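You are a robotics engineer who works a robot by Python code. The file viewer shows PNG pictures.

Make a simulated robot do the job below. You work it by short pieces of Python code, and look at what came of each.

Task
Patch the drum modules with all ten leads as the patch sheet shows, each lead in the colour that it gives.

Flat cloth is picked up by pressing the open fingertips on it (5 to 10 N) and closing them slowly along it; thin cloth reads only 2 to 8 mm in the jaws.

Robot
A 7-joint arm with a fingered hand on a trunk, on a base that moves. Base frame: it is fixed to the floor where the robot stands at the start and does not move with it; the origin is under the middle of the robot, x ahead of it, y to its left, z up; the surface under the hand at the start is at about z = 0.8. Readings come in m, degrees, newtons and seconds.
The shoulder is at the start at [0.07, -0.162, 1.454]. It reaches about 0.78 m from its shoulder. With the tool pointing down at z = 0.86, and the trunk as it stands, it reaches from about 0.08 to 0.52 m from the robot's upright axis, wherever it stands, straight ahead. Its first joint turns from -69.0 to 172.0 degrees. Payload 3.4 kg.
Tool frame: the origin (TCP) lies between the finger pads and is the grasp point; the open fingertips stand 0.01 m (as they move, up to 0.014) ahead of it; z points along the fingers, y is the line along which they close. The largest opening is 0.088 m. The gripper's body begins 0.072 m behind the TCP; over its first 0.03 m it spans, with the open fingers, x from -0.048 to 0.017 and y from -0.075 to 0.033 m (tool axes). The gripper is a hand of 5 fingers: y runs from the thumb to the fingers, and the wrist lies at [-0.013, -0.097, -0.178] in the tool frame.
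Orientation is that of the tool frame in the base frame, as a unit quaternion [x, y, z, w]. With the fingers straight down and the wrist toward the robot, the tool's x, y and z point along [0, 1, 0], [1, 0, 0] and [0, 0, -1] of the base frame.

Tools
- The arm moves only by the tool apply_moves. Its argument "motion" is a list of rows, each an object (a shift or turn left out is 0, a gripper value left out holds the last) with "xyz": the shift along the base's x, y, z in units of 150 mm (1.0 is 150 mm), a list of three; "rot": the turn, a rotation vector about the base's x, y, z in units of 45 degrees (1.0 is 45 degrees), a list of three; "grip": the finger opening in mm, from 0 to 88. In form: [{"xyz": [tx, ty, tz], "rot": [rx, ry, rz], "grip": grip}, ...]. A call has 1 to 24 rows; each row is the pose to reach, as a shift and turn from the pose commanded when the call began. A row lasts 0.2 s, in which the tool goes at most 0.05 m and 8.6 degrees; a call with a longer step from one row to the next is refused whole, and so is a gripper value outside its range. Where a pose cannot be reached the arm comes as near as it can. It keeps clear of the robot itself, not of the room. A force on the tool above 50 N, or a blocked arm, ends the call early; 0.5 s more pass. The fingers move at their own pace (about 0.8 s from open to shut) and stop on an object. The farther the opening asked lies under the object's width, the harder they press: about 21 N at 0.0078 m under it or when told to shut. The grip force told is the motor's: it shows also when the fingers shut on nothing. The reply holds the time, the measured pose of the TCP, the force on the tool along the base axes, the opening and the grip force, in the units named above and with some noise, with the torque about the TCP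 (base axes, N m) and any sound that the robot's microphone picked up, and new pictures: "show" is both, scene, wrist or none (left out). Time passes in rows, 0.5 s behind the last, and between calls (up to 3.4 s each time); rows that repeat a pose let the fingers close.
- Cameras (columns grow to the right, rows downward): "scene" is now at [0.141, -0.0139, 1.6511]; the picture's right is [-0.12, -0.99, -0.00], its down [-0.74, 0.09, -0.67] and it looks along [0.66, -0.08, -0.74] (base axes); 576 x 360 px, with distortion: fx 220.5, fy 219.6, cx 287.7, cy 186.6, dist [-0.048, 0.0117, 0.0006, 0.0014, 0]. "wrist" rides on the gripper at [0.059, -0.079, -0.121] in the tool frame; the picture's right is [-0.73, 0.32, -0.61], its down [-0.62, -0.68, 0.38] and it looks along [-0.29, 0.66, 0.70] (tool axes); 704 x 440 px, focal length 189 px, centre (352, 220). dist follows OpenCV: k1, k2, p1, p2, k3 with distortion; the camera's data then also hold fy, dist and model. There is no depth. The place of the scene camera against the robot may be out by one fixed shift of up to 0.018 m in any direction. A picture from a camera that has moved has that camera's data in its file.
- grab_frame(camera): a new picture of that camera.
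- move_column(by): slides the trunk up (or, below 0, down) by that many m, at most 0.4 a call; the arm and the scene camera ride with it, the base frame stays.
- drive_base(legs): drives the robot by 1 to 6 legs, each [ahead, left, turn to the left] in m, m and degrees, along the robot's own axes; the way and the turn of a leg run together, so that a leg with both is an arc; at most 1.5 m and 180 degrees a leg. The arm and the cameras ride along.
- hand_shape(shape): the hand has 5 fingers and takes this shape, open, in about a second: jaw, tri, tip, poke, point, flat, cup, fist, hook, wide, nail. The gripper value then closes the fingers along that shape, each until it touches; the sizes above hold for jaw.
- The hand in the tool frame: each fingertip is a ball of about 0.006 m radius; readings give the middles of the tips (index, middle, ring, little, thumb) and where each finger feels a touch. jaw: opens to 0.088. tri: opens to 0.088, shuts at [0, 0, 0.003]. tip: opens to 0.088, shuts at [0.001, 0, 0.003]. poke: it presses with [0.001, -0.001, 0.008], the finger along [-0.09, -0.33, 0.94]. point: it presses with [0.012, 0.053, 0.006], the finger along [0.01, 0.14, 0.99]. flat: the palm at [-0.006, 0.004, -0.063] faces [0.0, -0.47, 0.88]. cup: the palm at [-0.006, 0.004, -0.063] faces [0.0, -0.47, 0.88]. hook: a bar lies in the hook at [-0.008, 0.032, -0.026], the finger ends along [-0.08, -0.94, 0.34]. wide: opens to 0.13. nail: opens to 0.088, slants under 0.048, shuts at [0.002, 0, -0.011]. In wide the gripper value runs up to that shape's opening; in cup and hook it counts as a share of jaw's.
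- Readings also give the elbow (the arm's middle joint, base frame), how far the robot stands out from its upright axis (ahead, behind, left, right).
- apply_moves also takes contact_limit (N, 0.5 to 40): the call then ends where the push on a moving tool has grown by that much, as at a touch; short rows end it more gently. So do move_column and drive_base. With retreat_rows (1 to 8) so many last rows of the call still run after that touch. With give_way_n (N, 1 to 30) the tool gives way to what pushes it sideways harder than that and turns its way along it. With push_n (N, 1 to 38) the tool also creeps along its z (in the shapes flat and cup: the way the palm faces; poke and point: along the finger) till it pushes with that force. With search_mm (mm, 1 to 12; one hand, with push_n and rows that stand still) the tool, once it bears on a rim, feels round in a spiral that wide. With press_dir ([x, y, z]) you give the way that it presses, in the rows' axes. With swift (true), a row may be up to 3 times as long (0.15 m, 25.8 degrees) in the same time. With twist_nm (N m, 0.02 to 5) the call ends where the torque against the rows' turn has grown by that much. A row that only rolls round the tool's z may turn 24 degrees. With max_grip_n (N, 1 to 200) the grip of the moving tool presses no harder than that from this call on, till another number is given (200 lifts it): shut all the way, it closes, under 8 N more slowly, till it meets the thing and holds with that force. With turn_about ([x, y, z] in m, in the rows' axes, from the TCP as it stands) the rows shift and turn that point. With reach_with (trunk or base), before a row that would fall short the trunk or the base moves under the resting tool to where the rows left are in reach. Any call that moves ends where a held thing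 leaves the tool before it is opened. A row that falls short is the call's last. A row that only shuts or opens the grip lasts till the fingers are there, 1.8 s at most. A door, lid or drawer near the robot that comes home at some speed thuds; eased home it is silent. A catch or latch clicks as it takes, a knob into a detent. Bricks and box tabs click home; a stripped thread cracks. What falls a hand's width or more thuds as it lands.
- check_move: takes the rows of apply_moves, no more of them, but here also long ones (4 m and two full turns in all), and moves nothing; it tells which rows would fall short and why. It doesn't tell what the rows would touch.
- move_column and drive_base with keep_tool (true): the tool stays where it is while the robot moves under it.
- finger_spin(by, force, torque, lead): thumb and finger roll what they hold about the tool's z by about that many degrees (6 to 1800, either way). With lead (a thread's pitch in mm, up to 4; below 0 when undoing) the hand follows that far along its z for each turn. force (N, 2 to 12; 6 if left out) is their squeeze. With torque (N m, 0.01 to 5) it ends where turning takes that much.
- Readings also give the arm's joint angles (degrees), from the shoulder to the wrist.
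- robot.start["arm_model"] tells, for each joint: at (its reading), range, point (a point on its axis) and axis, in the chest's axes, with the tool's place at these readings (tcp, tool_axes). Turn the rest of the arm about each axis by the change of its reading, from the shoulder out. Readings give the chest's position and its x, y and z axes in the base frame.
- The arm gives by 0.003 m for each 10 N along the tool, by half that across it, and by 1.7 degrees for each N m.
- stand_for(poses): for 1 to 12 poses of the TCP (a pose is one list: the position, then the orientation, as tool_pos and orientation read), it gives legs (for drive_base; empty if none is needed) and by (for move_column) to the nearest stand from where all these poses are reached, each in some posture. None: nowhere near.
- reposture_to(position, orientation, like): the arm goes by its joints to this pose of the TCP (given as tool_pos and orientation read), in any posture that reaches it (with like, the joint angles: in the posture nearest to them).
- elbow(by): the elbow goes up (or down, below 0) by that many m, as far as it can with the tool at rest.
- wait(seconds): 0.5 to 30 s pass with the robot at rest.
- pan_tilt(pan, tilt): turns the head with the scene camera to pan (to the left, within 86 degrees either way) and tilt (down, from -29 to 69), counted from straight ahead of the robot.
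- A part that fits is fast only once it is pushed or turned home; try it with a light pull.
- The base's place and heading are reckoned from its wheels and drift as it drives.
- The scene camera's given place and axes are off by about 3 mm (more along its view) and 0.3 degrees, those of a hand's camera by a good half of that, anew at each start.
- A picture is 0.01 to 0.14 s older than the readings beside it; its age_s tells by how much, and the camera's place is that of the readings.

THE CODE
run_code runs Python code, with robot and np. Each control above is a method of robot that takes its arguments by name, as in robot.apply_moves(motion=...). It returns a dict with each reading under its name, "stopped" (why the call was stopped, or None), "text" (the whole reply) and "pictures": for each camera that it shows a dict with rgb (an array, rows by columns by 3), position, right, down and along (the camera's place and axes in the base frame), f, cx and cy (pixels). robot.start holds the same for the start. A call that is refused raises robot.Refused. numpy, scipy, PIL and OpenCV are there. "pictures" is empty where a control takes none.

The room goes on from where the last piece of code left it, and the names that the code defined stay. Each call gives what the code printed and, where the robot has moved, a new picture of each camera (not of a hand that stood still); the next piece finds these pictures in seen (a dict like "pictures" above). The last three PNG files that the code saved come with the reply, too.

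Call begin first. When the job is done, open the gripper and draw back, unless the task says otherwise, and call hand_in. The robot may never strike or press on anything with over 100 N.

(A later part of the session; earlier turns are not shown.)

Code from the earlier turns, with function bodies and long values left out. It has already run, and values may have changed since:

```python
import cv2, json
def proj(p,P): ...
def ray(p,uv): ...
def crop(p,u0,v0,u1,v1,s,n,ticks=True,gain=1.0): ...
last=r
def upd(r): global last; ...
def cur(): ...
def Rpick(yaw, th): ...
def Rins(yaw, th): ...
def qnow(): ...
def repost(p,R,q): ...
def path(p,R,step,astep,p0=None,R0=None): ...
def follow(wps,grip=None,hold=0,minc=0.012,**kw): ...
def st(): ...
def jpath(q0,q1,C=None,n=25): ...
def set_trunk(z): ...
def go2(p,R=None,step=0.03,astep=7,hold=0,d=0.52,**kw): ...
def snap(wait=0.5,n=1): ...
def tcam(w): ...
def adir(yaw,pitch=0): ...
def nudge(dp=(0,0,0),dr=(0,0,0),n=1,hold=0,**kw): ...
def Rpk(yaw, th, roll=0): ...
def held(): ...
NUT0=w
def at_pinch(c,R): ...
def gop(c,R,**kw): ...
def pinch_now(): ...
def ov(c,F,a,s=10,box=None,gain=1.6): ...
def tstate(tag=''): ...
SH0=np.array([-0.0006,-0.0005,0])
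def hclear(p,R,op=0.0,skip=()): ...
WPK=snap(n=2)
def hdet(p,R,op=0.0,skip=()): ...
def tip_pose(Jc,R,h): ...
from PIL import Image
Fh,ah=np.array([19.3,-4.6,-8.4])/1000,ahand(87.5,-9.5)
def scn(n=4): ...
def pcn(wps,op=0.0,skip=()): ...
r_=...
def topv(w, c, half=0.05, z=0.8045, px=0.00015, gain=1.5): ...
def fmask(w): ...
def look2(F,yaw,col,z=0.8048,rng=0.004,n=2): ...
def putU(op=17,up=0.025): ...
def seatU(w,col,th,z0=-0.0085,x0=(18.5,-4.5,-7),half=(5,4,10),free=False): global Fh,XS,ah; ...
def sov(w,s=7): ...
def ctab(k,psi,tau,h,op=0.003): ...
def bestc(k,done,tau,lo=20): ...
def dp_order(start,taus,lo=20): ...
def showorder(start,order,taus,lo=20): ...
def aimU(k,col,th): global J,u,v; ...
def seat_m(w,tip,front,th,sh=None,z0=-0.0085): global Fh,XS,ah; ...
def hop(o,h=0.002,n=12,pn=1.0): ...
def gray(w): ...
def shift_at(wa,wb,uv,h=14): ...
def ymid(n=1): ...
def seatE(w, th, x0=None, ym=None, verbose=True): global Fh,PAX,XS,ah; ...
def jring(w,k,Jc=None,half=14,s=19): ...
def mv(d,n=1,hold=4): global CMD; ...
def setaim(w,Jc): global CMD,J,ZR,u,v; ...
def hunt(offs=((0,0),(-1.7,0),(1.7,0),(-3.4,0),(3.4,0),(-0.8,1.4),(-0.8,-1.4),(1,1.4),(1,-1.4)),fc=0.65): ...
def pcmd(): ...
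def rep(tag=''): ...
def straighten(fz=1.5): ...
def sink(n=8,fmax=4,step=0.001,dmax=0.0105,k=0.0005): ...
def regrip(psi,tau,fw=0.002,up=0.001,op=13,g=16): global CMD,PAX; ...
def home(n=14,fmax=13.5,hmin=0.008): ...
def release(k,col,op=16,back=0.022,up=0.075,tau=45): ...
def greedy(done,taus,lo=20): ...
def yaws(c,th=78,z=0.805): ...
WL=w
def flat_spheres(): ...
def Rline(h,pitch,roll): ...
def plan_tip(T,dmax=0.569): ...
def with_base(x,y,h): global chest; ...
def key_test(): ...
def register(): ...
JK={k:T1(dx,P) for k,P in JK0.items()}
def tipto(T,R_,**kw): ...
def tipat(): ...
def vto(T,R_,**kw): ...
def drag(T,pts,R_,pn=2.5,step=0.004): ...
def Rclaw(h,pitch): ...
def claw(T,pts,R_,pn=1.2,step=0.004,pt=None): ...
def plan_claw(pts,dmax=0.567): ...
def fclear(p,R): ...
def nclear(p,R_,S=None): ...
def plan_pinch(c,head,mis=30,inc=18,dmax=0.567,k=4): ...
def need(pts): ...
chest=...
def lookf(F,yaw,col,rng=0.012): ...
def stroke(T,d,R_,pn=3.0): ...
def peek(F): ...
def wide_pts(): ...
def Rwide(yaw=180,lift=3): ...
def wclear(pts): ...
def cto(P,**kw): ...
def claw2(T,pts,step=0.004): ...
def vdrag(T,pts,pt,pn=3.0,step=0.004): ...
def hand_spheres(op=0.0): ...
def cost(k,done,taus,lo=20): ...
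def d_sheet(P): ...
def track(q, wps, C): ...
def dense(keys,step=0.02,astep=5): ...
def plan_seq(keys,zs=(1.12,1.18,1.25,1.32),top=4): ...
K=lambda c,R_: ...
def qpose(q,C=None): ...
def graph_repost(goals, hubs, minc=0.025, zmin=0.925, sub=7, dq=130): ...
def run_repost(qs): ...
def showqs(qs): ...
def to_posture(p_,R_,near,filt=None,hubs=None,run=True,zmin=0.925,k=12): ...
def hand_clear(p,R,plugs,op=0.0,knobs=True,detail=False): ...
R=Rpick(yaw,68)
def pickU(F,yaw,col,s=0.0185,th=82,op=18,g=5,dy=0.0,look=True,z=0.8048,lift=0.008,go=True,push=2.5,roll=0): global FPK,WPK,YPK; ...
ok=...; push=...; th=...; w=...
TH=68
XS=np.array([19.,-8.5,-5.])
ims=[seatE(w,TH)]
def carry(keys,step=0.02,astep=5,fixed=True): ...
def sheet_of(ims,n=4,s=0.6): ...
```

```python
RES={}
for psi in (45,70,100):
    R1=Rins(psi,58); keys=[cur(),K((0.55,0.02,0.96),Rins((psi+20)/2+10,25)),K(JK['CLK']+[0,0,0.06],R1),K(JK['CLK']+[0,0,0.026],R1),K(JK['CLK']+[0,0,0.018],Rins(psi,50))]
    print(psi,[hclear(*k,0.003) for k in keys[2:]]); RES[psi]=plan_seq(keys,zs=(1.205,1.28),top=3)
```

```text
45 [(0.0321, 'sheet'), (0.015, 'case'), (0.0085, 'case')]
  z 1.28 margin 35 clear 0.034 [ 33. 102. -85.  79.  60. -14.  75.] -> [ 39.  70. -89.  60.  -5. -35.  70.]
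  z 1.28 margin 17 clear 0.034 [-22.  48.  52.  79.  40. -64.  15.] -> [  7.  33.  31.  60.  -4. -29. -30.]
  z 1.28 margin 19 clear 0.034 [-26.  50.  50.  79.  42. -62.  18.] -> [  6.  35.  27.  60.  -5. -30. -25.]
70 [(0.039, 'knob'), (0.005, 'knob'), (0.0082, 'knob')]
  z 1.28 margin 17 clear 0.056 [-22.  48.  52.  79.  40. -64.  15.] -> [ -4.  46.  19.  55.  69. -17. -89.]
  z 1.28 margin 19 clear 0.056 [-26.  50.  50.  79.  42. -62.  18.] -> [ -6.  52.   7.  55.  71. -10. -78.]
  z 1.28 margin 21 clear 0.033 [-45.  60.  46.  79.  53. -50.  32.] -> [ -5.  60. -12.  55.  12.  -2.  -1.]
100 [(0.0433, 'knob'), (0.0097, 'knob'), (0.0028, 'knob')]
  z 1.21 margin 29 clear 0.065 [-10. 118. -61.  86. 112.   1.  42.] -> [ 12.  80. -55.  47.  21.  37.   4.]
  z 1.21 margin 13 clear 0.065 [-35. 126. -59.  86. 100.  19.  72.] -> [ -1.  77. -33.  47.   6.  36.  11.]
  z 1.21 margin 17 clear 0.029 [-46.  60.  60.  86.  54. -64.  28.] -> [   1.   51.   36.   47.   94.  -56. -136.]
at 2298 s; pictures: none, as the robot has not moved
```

```python
set_trunk(1.28); ims=[]; st()
r_=RES[45][0]; ok=to_posture(*cur(),near=np.degrees(r_[4]),filt=lambda q:q[4]>20 and q[6]>20 and q[2]<-40,zmin=0.92); tstate()
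R=Rins(45,58)
try:
    if ok and held():
        carry([((0.55,0.02,0.96),Rins(42,25)),(JK['CLK']+[0,0,0.085],R)])
        follow(path(tip_pose(JK['CLK']+SH0,R,0.02),R,0.01,5)); w=snap(n=4); ims.append(seatE(w,TH))
finally: sheet_of(ims)
```

```text
t 2299.7 p [0.6, -0.0064, 0.9497] F [-0.2, -0.8, -1.0] grip 0.0047 5.0 J [46.3, 102.0, -94.4, 80.4, -119.8, 17.0, -109.1] elb [0.6733, -0.2964, 1.3039] chest z 1.2787 clr 0.062 
[  85.  104. -120.   80.   63.  -26.   56.] 0.040 0.940 [ 0.54 -0.01  0.95] [0.63 0.07 1.04]
Traceback (most recent call last):
  File "code290", line 2, in <module>
    r_=RES[45][0]; ok=to_posture(*cur(),near=np.degrees(r_[4]),filt=lambda q:q[4]>20 and q[6]>20 and q[2]<-40,zmin=0.92); tstate()
                      ~~~~~~~~~~^^^^^^^^^^^^^^^^^^^^^^^^^^^^^^^^^^^^^^^^^^^^^^^^^^^^^^^^^^^^^^^^^^^^^^^^^^^^^^^^^^^^^^^^
  File "code283", line 7, in to_posture
    return run_repost(qs) if (qs is not None and run) else qs
           ~~~~~~~~~~^^^^
  File "code280", line 27, in run_repost
    p,R_=qpose(q); repost(p,R_,q); print('  asked',np.round(np.degrees(q)),'got',last['joint angles'],last['stopped'] or '')
                   ~~~~~~^^^^^^^^
Refused: it found no way there; nothing moved
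at 2300 s; pictures: scene, wrist
```

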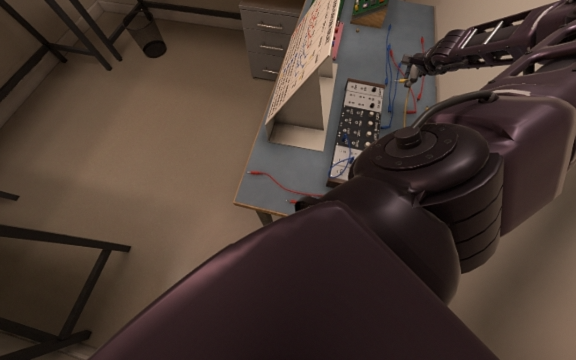

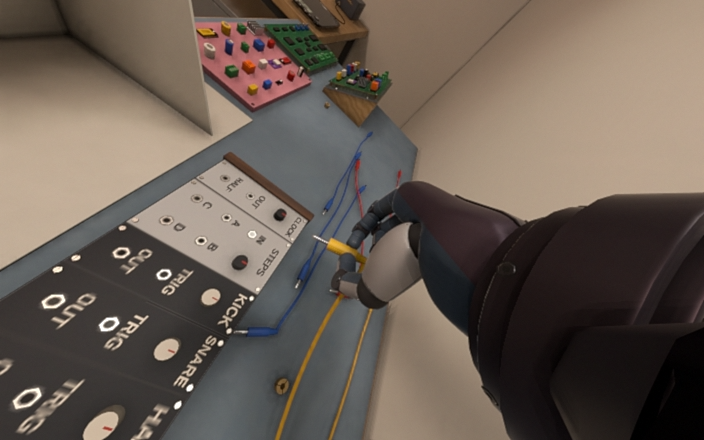

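```python
def try_repost(q):
    cc,zz,ps=jpath(qnow(),q)
    if cc<0.015 or zz<0.915: print('  no: clear %.3f z %.3f'%(cc,zz)); return False
    try: p,R_=qpose(q); repost(p,R_,q); print('  asked',np.round(np.degrees(q)),'got',last['joint angles']); return True
    except robot.Refused as e: print('  refused',np.round(np.degrees(q)),e); return False
q=np.degrees(qnow()); qf=q.copy(); qf[4]+=180; qf[5]*=-1; qf[6]+=180
if not try_repost(np.radians(qf)):
    qm=q.copy(); qm[4]+=90; qm[5]=-12; qm[6]+=90
    if try_repost(np.radians(qm)): try_repost(np.radians(qf))
tstate(); st()
```

```text
refused [ 46. 102. -94.  80.  60. -17.  71.] it found no way there; nothing moved
  refused [ 46. 102. -94.  80. -30. -12. -19.] it found no way there; nothing moved
 w 4.7 f 5.0 Fz -1.0 sep 16.7 I[  4.   6. -10.] T[  3.4 -10.7 -10.5] t0[-1.4 -4.3  1.1] t4[-0.3  3.1  1.2]
t 2299.7 p [0.6, -0.0064, 0.9497] F [-0.2, -0.8, -1.0] grip 0.0047 5.0 J [46.3, 102.0, -94.4, 80.4, -119.8, 17.0, -109.1] elb [0.6733, -0.2964, 1.3039] chest z 1.2787 clr 0.062
at 2300 s; pictures: scene, wrist
```

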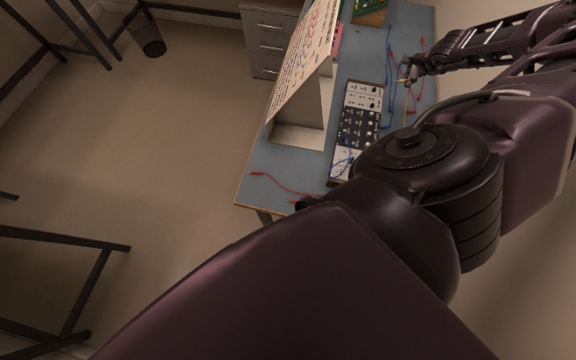

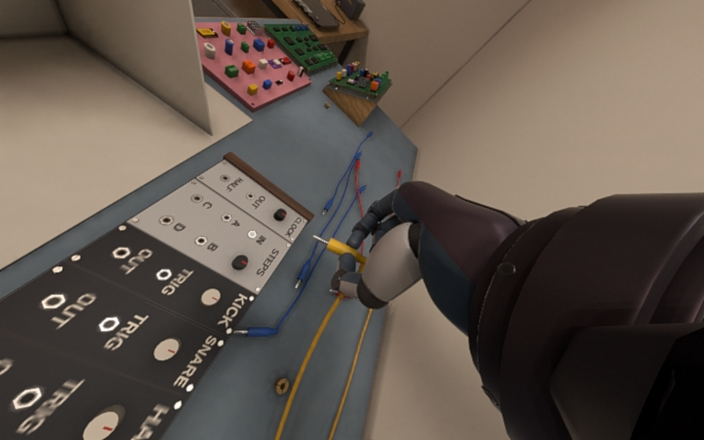

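```python
def track_now(keys,zs=(None,),verbose=True):
    C=chest(); wps=dense([cur()]+keys); out=[]
    for z in zs:
        Cz=C if z is None else (np.r_[C[0][:2],z],C[1]); q=qnow(); log=[]; 
        for i,(p,R_) in enumerate(wps):
            m,c,q2=track(q,[(p,R_)],Cz)
            if m<-40: log.append((i,m,c)); break
            q=q2; log.append((i,m,c))
        L=np.array(log); out.append((L[:,1].min(),L[:,2].min()))
        if verbose: print('  z',z,'n %d/%d margin %.0f@%d clear %.3f@%d'%(len(L),len(wps),L[:,1].min(),L[:,1].argmin(),L[:,2].min(),L[:,2].argmin()),np.round(np.degrees(q)))
    return out
for psi in (45,60):
    R1=Rins(psi,58); track_now([K((0.55,0.02,0.96),Rins((psi+20)/2+10,25)),K(JK['CLK']+[0,0,0.06],R1),K(JK['CLK']+[0,0,0.018],Rins(psi,50))],zs=(1.22,1.28,1.34))
for x,y,z in ((0.62,-0.2,0.93),(0.60,-0.25,0.93),(0.60,-0.15,0.93)):
    print(x,y,z); track_now([K((0.63,-0.08,0.95),Rpick(110,85)),K((x+0.03,y,z),Rpick(50,85)),K((x,y,z),Rpick(350,90)),K((x-0.03,y+0.02,z+0.02),Rpick(290,95)),K((0.53,-0.05,0.96),Rins(60,30)),K(JK['CLK']+[0,0,0.06],Rins(45,58)),K(JK['CLK']+[0,0,0.018],Rins(45,50))],zs=(1.28,1.34))
```

```text
z 1.22 n 17/22 margin -50@16 clear -1.000@16 [  24.   93.  -62.   86. -164.   36. -130.]
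  z 1.28 n 15/22 margin -50@14 clear -1.000@14 [  32.   91.  -76.   79. -162.   24. -124.]
  z 1.34 n 15/22 margin -50@14 clear -1.000@14 [ -11.   75.  -23.   69. -162.   23. -140.]
  z 1.22 n 17/23 margin -50@16 clear -1.000@16 [  39.   98.  -79.   85. -164.   19. -132.]
  z 1.28 n 14/23 margin -50@13 clear -1.000@13 [  35.   96.  -81.   75. -112.    6. -170.]
  z 1.34 n 6/23 margin -50@5 clear -1.000@5 [   8.   91.  -65.   70. -161.    8.  -81.]
0.62 -0.2 0.93
  z 1.28 n 75/75 margin 1@20 clear 0.029@64 [  46.   70. -100.   60.   -4.  -36.   75.]
  z 1.34 n 20/75 margin -50@19 clear -1.000@19 [  92.   92. -145.   88. -116.   68.  -20.]
0.6 -0.25 0.93
  z 1.28 n 62/75 margin -50@61 clear -1.000@61 [  50.  110. -103.  100.   21.    6.   34.]
  z 1.34 n 22/75 margin -50@21 clear -1.000@21 [  93.   93. -146.   95. -113.   72.   -8.]
0.6 -0.15 0.93
  z 1.28 n 69/75 margin -50@68 clear -1.000@68 [-53. 109. -20.  91. 161.  37. -71.]
  z 1.34 n 17/75 margin -50@16 clear -1.000@16 [  73.   91. -125.   86. -123.   62.  -31.]
at 2300 s; pictures: none, as the robot has not moved
```

```python
R=Rpick(181,68); c=np.array([0.647,-0.030,0.819]); print({k:round(v_*1000) for k,v_ in hdet(at_pinch(c-[0,0,0.013],R),R,0.009).items()})
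follow(path(at_pinch(c+[-0.005,0,0.06],R),R,0.02,5)); set_trunk(1.2); follow(path(at_pinch(c,R),R,0.012,5),hold=2); st()
p_,R_=putU(op=18,up=0.03); F=p_+R_.apply(Fh); F[2]=0.8048; yaw=186
follow(path(at_pinch((0.62,0.0,0.99),Rpick(180,85)),Rpick(180,85),0.025,5)); set_trunk(1.28)
ok=to_posture(*cur(),near=[33,102,-85,79,60,-14,75],filt=lambda q:q[4]>20 and q[6]>20 and q[2]<-40,zmin=0.925); st()
```

```text
{'BO': 175, 'M2': 188, 'knob': 97, 'case': 65, 'sheet': 232, 'wall': 19, 'nut': 18, 'tips': 65, 'table': 0}
t 2305.0 p [0.6467, -0.0269, 0.8088] F [0.8, 0.2, -0.3] grip 0.0043 4.6 J [28.3, 89.1, -112.1, 55.3, -109.7, -32.9, -90.8] elb [0.6434, -0.2748, 1.1694] chest z 1.2029 clr 0.020 
[ -42.  115.  -52.   75.  -86.  -21. -103.] 0.093 0.969 [ 0.62 -0.    0.98] [0.63 0.   0.98]
[-18. 109. -58.  75.  73.   8.  84.] 0.027 0.963 [ 0.62 -0.01  0.97] [0.72 0.07 1.03]
  asked [ -42.  115.  -52.   75.  -86.  -21. -103.] got [-37.6, 115.2, -54.0, 75.7, -87.3, -19.0, -103.8] 
  asked [-18. 109. -58.  75.  73.   8.  84.] got [-16.9, 108.8, -58.9, 74.8, 72.4, 7.9, 83.4] 
t 2320.0 p [0.6221, 0.0053, 0.9746] F [-0.6, -0.5, -0.4] grip 0.0175 0.0 J [-16.9, 108.8, -58.9, 74.8, 72.4, 7.9, 83.4] elb [0.6185, -0.2645, 1.3518] chest z 1.2803 clr 0.097
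at 2320 s; pictures: scene, wrist
```

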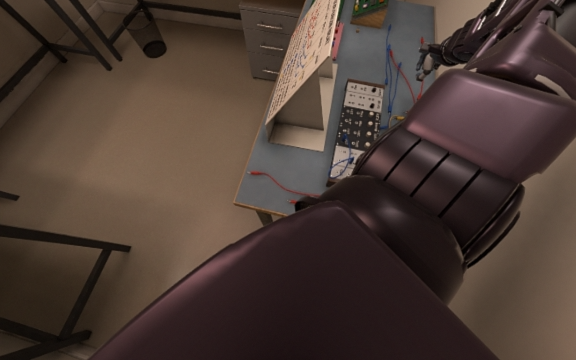

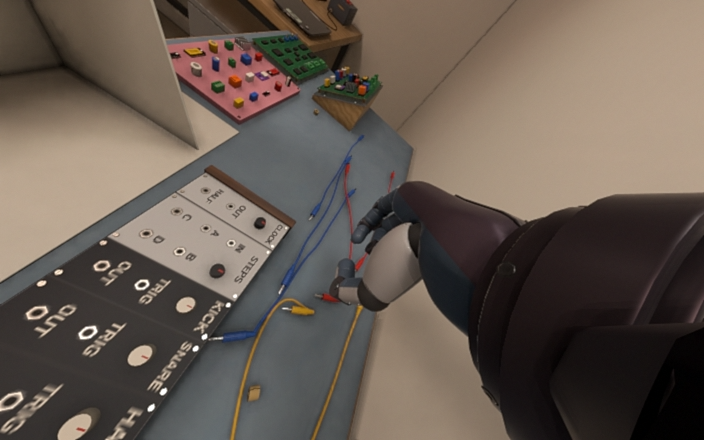

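```python
w=snap(n=5); 
Image.fromarray(np.hstack([crop(w,224,364,284,424,10,None,gain=1.8,ticks=True),cv2.resize(topv(w,(0.655,-0.06),0.07,px=0.0002),(600,600))])).save('o.png')
a=crop(NUT0,*(np.round(proj(NUT0,np.r_[0.6545,-0.097,0.804])[0]).astype(int)-25),*(np.round(proj(NUT0,np.r_[0.6545,-0.097,0.804])[0]).astype(int)+25),10,None,gain=1.8,ticks=False)
b=crop(WL,66,172,122,228,9,None,gain=1.8,ticks=False)
Image.fromarray(np.hstack([a,b[:500]])).save('s.png')
```

```text
at 2321 s; pictures: scene, wrist, o.png, s.png
```

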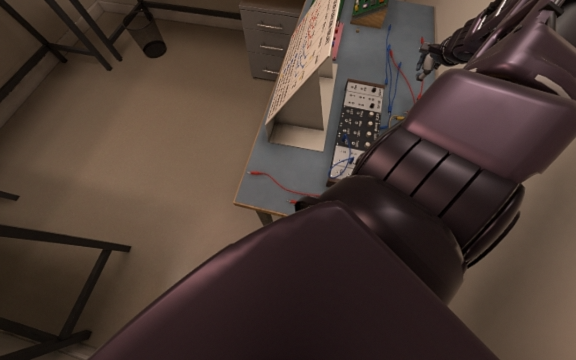

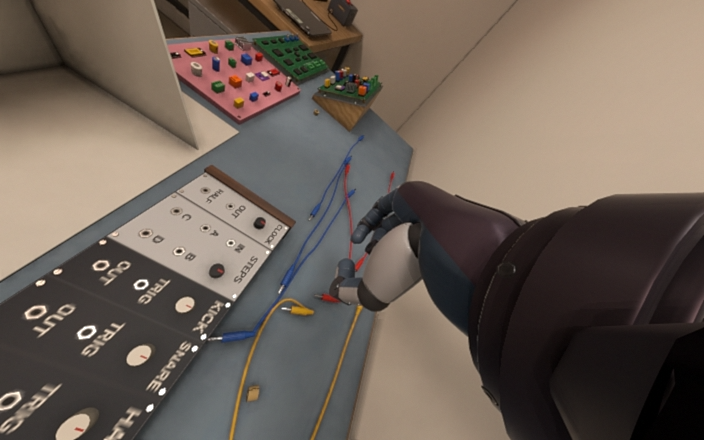

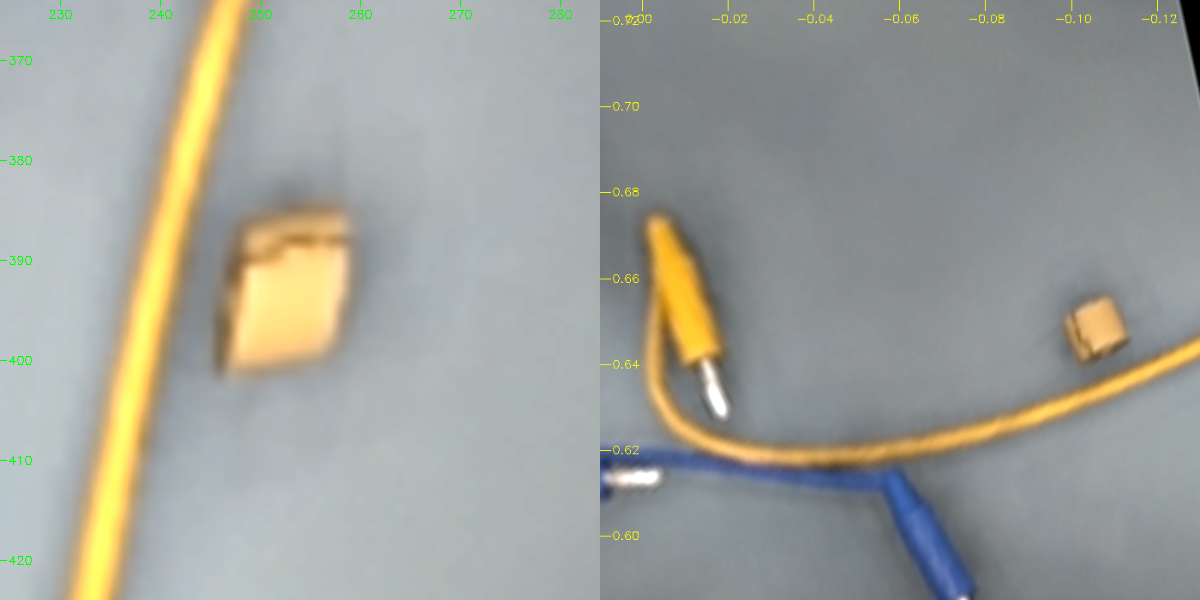

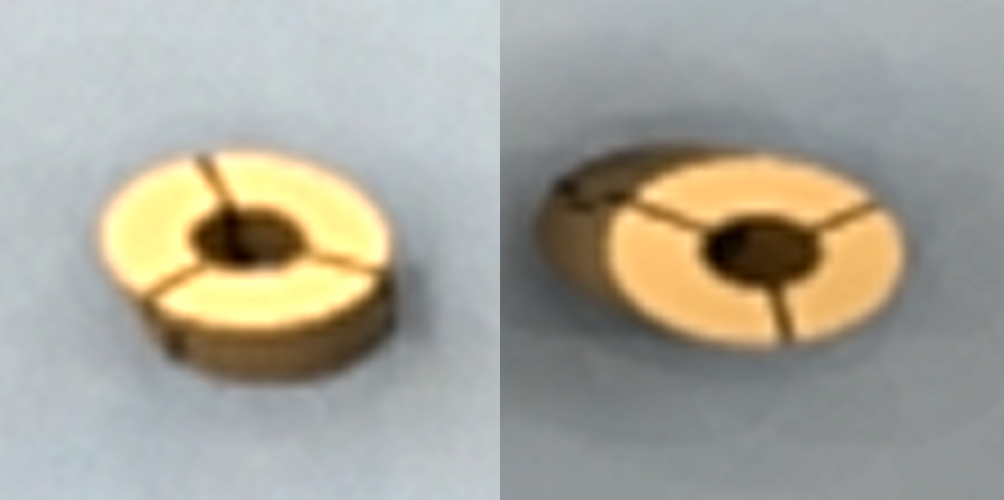

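```python
def topc(w,c,z,half=0.014,px=0.00005,gain=1.6):
    n=int(2*half/px); g=(np.arange(n)-n/2)*px; X,Y=np.meshgrid(c[0]-g,c[1]-g,indexing='ij'); uv=proj(w,np.c_[X.ravel(),Y.ravel(),np.full(n*n,z)]).astype(np.float32).reshape(n,n,2)
    im=np.clip(cv2.remap(w['rgb'],uv[...,0],uv[...,1],cv2.INTER_CUBIC)*float(gain),0,255).astype(np.uint8)
    cv2.drawMarker(im,(n//2,n//2),(0,255,0),cv2.MARKER_CROSS,10,1); return im
# top face centre from the two old pictures
def tri2(obs):
    A=np.zeros((3,3)); b=np.zeros(3)
    for w_,uv in obs:
        d=np.ravel(ray(w_,np.array(uv,float))); d/=np.linalg.norm(d); M=np.eye(3)-np.outer(d,d); A+=M; b+=M@w_['position']
    return np.linalg.solve(A,b)
c0=np.round(proj(NUT0,np.r_[0.6545,-0.097,0.804])[0]).astype(int)-25
TOP=tri2([(NUT0,c0+np.array([24.7,23.7])-0.5),(WL,np.array([66,172])+np.array([263,250])/9-0.5)]); print(TOP,NUT0['position'],WL['position'])
ims=[topc(NUT0,TOP,TOP[2]),topc(WL,TOP,TOP[2])]
R=Rpick(203,88); follow(path(at_pinch((0.66,-0.085,0.88),R),R,0.02,5)); set_trunk(1.24); follow(path(at_pinch((0.672,-0.085,0.84),R),R,0.012,5)); st(); WN1=snap(n=5)
ims.append(topc(WN1,(0.648,-0.106),0.809)); Image.fromarray(np.hstack(ims)).save('o.png')
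uv=np.round(proj(WN1,[0.648,-0.106,0.806])[0]).astype(int); Image.fromarray(crop(WN1,*(uv-22),*(uv+22),14,None,gain=1.7,ticks=True)).save('s.png')
```

```text
[ 0.653  -0.0997  0.8123] [ 0.6099 -0.1808  0.9796] [ 0.6969 -0.1542  1.0014]
t 2325.4 p [0.6744, -0.082, 0.8288] F [-0.4, 0.5, 0.2] grip 0.0175 0.1 J [-2.1, 93.7, -87.7, 69.0, 83.0, 32.0, 46.8] elb [0.6521, -0.2764, 1.234] chest z 1.2411 clr 0.016
at 2326 s; pictures: scene, wrist, o.png, s.png
```

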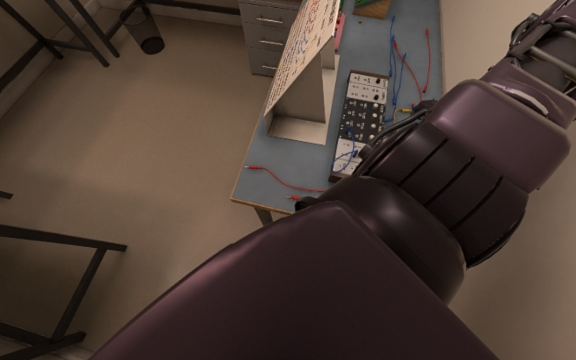

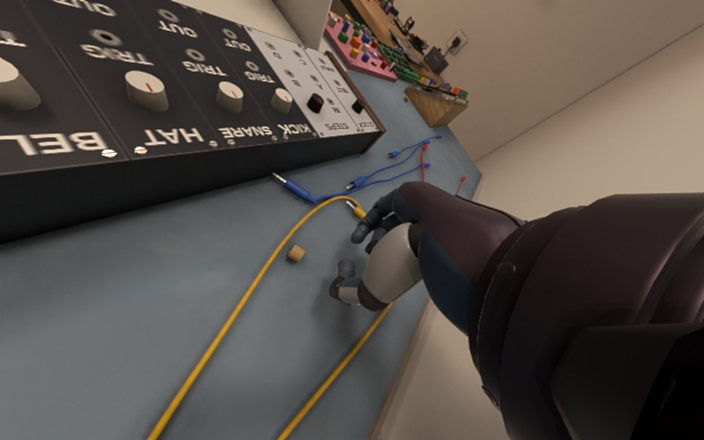

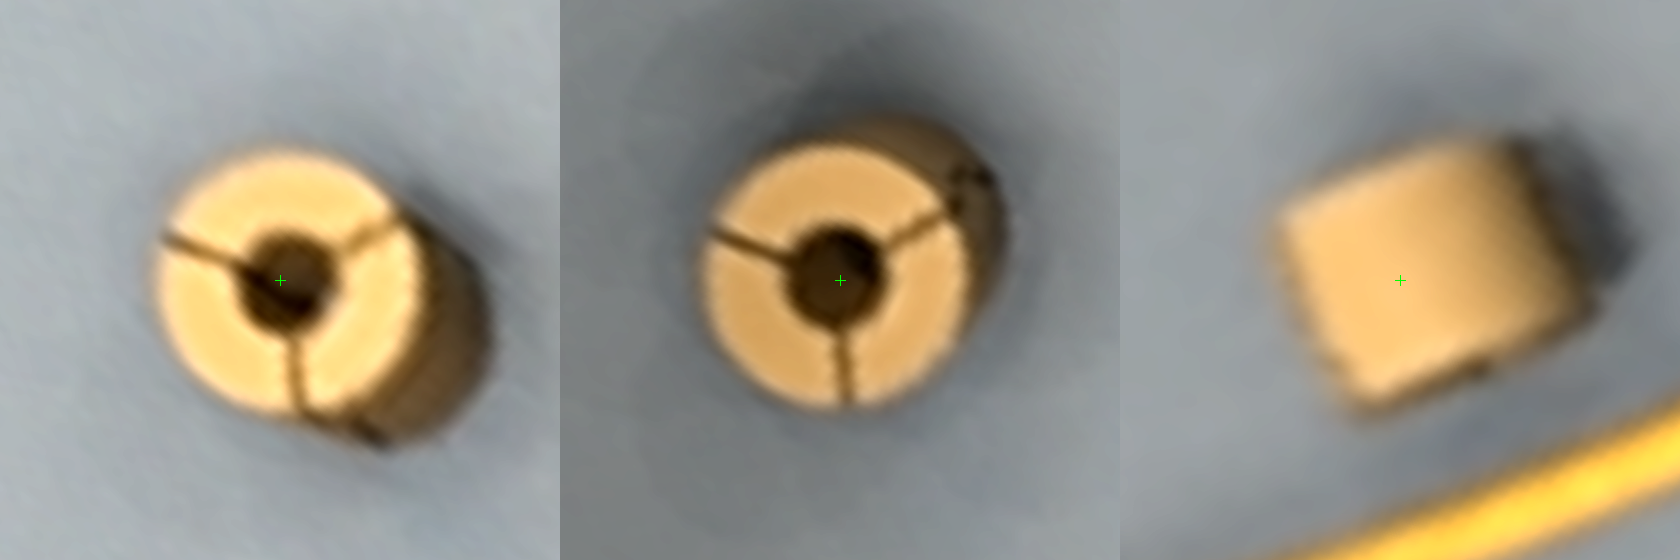

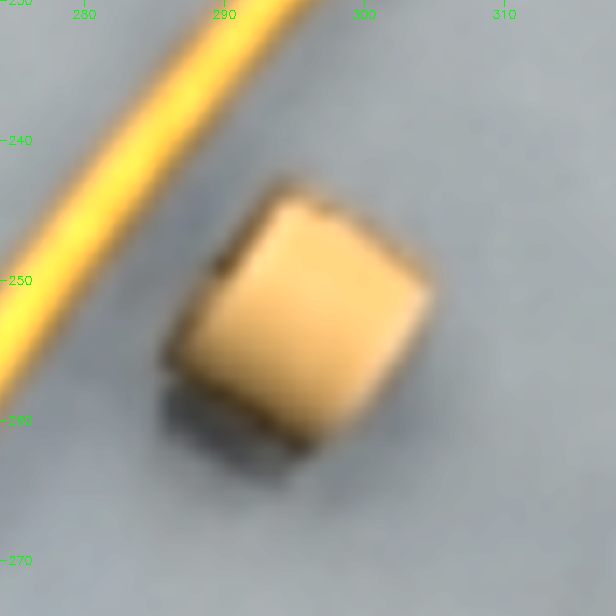

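```python
import inspect, types
fs=[(k,v) for k,v in globals().items() if isinstance(v,types.FunctionType)]
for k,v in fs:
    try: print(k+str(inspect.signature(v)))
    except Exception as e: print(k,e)
```

```text
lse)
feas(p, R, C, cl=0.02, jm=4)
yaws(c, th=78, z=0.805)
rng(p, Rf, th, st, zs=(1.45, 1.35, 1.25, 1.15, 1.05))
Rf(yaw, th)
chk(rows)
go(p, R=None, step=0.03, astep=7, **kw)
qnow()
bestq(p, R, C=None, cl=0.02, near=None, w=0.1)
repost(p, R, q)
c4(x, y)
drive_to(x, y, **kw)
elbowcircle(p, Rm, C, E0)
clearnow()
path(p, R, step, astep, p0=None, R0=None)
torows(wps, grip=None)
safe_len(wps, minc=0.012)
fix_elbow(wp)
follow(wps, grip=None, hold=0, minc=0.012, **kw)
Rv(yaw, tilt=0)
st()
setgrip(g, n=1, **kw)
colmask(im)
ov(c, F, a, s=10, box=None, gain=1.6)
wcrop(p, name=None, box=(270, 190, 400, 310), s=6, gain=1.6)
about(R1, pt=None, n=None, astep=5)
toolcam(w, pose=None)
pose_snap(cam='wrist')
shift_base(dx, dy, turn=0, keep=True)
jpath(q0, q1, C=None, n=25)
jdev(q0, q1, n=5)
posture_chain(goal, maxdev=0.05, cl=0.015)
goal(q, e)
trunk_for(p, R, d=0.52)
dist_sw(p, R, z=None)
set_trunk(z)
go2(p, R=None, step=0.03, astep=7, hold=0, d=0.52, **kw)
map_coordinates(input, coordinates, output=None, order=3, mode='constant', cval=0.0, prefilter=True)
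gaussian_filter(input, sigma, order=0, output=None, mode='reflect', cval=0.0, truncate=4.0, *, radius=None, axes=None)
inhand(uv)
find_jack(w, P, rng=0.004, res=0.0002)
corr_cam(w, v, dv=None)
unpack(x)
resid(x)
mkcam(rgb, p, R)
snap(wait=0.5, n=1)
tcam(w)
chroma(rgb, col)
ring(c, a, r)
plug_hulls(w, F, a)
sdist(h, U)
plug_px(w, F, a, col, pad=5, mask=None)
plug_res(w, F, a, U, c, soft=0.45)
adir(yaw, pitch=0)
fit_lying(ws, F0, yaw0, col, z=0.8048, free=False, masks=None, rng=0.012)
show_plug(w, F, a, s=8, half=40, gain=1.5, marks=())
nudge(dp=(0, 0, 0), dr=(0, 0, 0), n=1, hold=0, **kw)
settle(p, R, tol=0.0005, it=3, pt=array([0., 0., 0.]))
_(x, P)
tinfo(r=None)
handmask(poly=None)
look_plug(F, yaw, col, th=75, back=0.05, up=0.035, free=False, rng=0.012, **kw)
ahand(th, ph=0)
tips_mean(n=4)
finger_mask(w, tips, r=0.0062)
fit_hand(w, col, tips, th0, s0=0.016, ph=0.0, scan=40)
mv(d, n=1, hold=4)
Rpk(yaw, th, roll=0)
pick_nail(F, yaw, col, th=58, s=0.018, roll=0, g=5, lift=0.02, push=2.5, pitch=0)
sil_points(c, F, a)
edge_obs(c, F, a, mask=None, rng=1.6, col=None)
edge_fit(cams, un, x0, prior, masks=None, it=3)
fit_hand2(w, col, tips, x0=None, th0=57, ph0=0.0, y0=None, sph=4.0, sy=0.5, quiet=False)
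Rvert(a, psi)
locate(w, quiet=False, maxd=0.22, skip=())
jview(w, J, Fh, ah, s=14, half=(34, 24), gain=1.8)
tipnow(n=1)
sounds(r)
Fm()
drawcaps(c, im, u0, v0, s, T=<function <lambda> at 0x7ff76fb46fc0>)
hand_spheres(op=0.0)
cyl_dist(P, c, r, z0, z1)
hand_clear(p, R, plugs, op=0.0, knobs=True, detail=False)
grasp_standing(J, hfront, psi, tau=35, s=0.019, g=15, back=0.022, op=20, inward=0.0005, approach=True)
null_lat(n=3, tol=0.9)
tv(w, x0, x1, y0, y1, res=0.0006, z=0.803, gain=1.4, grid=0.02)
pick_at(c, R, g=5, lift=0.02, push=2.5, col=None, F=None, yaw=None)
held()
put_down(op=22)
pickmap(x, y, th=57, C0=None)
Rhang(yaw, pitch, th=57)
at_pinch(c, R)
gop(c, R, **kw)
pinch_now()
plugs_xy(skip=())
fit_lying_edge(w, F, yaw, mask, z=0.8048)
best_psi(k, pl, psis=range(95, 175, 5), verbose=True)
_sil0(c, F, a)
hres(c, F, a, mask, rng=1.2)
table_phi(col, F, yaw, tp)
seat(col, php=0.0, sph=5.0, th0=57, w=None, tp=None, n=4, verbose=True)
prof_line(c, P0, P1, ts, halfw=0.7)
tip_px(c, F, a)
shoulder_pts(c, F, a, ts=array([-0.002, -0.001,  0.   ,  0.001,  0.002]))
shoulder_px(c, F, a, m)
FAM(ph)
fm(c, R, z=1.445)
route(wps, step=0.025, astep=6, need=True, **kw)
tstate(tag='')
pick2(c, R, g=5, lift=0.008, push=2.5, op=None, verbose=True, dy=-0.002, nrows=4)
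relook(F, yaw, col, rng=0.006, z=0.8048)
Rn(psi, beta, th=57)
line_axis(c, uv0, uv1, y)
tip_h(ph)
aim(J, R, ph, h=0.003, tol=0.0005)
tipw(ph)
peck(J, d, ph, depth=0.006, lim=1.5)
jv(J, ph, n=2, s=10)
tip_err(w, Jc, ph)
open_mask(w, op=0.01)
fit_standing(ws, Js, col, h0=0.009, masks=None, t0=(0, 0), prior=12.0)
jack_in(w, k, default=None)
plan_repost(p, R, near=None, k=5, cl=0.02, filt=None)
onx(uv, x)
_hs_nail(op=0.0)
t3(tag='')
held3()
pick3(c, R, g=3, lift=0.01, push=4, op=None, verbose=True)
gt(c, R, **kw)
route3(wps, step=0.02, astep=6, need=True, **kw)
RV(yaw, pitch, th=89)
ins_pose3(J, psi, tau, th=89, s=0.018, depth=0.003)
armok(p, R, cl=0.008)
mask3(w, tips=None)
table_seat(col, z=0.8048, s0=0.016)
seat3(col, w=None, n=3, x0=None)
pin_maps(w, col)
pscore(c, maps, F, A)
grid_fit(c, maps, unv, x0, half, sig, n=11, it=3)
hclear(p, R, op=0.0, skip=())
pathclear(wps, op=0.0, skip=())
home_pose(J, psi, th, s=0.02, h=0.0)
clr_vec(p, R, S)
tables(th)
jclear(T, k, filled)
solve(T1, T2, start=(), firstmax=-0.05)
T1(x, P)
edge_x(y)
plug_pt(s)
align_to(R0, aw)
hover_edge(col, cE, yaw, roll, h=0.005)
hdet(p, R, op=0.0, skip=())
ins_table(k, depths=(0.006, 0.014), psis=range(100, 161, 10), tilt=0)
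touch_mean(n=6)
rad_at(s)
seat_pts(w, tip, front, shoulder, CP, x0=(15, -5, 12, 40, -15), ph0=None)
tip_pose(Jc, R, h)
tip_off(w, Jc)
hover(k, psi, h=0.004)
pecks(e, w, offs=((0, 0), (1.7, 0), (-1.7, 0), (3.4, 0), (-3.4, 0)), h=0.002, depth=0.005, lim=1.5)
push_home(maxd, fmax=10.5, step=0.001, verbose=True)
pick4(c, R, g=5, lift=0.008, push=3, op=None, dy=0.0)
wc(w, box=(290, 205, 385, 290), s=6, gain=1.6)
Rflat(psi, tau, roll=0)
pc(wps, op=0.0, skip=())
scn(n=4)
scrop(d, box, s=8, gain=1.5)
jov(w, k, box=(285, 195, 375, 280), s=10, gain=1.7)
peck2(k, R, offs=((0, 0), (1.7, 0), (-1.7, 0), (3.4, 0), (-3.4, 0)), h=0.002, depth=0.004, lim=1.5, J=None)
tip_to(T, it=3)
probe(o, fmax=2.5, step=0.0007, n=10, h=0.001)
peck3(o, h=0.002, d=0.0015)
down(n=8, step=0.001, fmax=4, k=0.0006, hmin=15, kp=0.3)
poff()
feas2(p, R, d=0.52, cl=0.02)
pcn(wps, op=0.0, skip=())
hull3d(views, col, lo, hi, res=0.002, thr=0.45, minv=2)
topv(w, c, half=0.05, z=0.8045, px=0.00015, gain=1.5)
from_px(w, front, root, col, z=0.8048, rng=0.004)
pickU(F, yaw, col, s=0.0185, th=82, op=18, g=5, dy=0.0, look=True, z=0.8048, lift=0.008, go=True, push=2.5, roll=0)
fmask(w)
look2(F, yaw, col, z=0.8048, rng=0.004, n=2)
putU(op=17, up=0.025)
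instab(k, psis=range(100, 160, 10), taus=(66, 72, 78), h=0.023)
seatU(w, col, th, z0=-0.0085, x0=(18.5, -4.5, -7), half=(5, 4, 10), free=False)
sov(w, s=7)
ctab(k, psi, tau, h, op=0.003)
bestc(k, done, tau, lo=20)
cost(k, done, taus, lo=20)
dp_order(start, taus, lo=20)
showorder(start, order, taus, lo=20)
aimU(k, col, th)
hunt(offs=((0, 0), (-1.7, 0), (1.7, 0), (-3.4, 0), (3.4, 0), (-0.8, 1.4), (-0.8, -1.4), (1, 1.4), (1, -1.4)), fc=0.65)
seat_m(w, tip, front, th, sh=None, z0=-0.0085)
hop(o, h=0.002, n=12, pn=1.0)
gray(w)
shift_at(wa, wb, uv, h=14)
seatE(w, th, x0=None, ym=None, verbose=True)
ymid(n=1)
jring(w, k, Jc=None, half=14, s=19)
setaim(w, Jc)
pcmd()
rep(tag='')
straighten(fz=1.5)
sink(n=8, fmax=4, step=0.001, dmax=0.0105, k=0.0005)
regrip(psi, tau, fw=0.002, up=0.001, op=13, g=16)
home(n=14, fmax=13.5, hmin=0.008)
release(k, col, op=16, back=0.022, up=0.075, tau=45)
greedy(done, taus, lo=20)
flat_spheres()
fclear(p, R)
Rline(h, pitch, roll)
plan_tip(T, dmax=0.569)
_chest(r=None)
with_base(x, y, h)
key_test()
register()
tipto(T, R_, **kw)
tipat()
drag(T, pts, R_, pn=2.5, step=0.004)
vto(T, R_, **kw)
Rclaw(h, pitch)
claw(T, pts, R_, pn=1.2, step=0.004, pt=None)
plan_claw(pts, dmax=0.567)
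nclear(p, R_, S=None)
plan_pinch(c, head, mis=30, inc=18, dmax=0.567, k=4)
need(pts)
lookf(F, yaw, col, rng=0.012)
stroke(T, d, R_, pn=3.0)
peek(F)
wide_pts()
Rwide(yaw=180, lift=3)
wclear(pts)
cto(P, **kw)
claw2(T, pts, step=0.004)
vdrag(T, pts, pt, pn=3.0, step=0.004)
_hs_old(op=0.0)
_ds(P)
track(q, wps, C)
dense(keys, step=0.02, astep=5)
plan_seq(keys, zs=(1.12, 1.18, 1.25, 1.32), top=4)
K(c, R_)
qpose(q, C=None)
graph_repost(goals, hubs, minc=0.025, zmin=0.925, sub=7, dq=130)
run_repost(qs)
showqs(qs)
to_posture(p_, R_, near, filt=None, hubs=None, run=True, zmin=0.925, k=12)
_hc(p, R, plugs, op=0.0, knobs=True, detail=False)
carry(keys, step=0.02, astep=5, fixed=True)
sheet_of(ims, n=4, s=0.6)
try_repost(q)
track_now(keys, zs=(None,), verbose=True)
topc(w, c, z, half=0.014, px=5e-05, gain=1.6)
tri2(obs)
at 2326 s; pictures: none, as the robot has not moved
```

```python
from PIL import Image
w=snap(n=3); print(pinch_now(), last['joint angles'])
Image.fromarray(topv(w,(0.648,-0.107),half=0.04,z=0.8065,px=0.0001)).save('/tmp/a.png')
d=scn(); Image.fromarray(cv2.resize(np.clip(d['rgb']*1.3,0,255).astype(np.uint8),None,fx=2.5,fy=2.5,interpolation=cv2.INTER_CUBIC)).save('/tmp/b.png')
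Image.fromarray(cv2.resize(np.clip(w['rgb']*1.3,0,255).astype(np.uint8),None,fx=2,fy=2,interpolation=cv2.INTER_CUBIC)).save('/tmp/c.png')
```

```text
[ 0.6736 -0.0854  0.8395] [-2.1, 93.7, -87.7, 69.0, 83.0, 32.0, 46.7]
at 2326 s; pictures: scene, wrist, a.png, b.png, c.png
```

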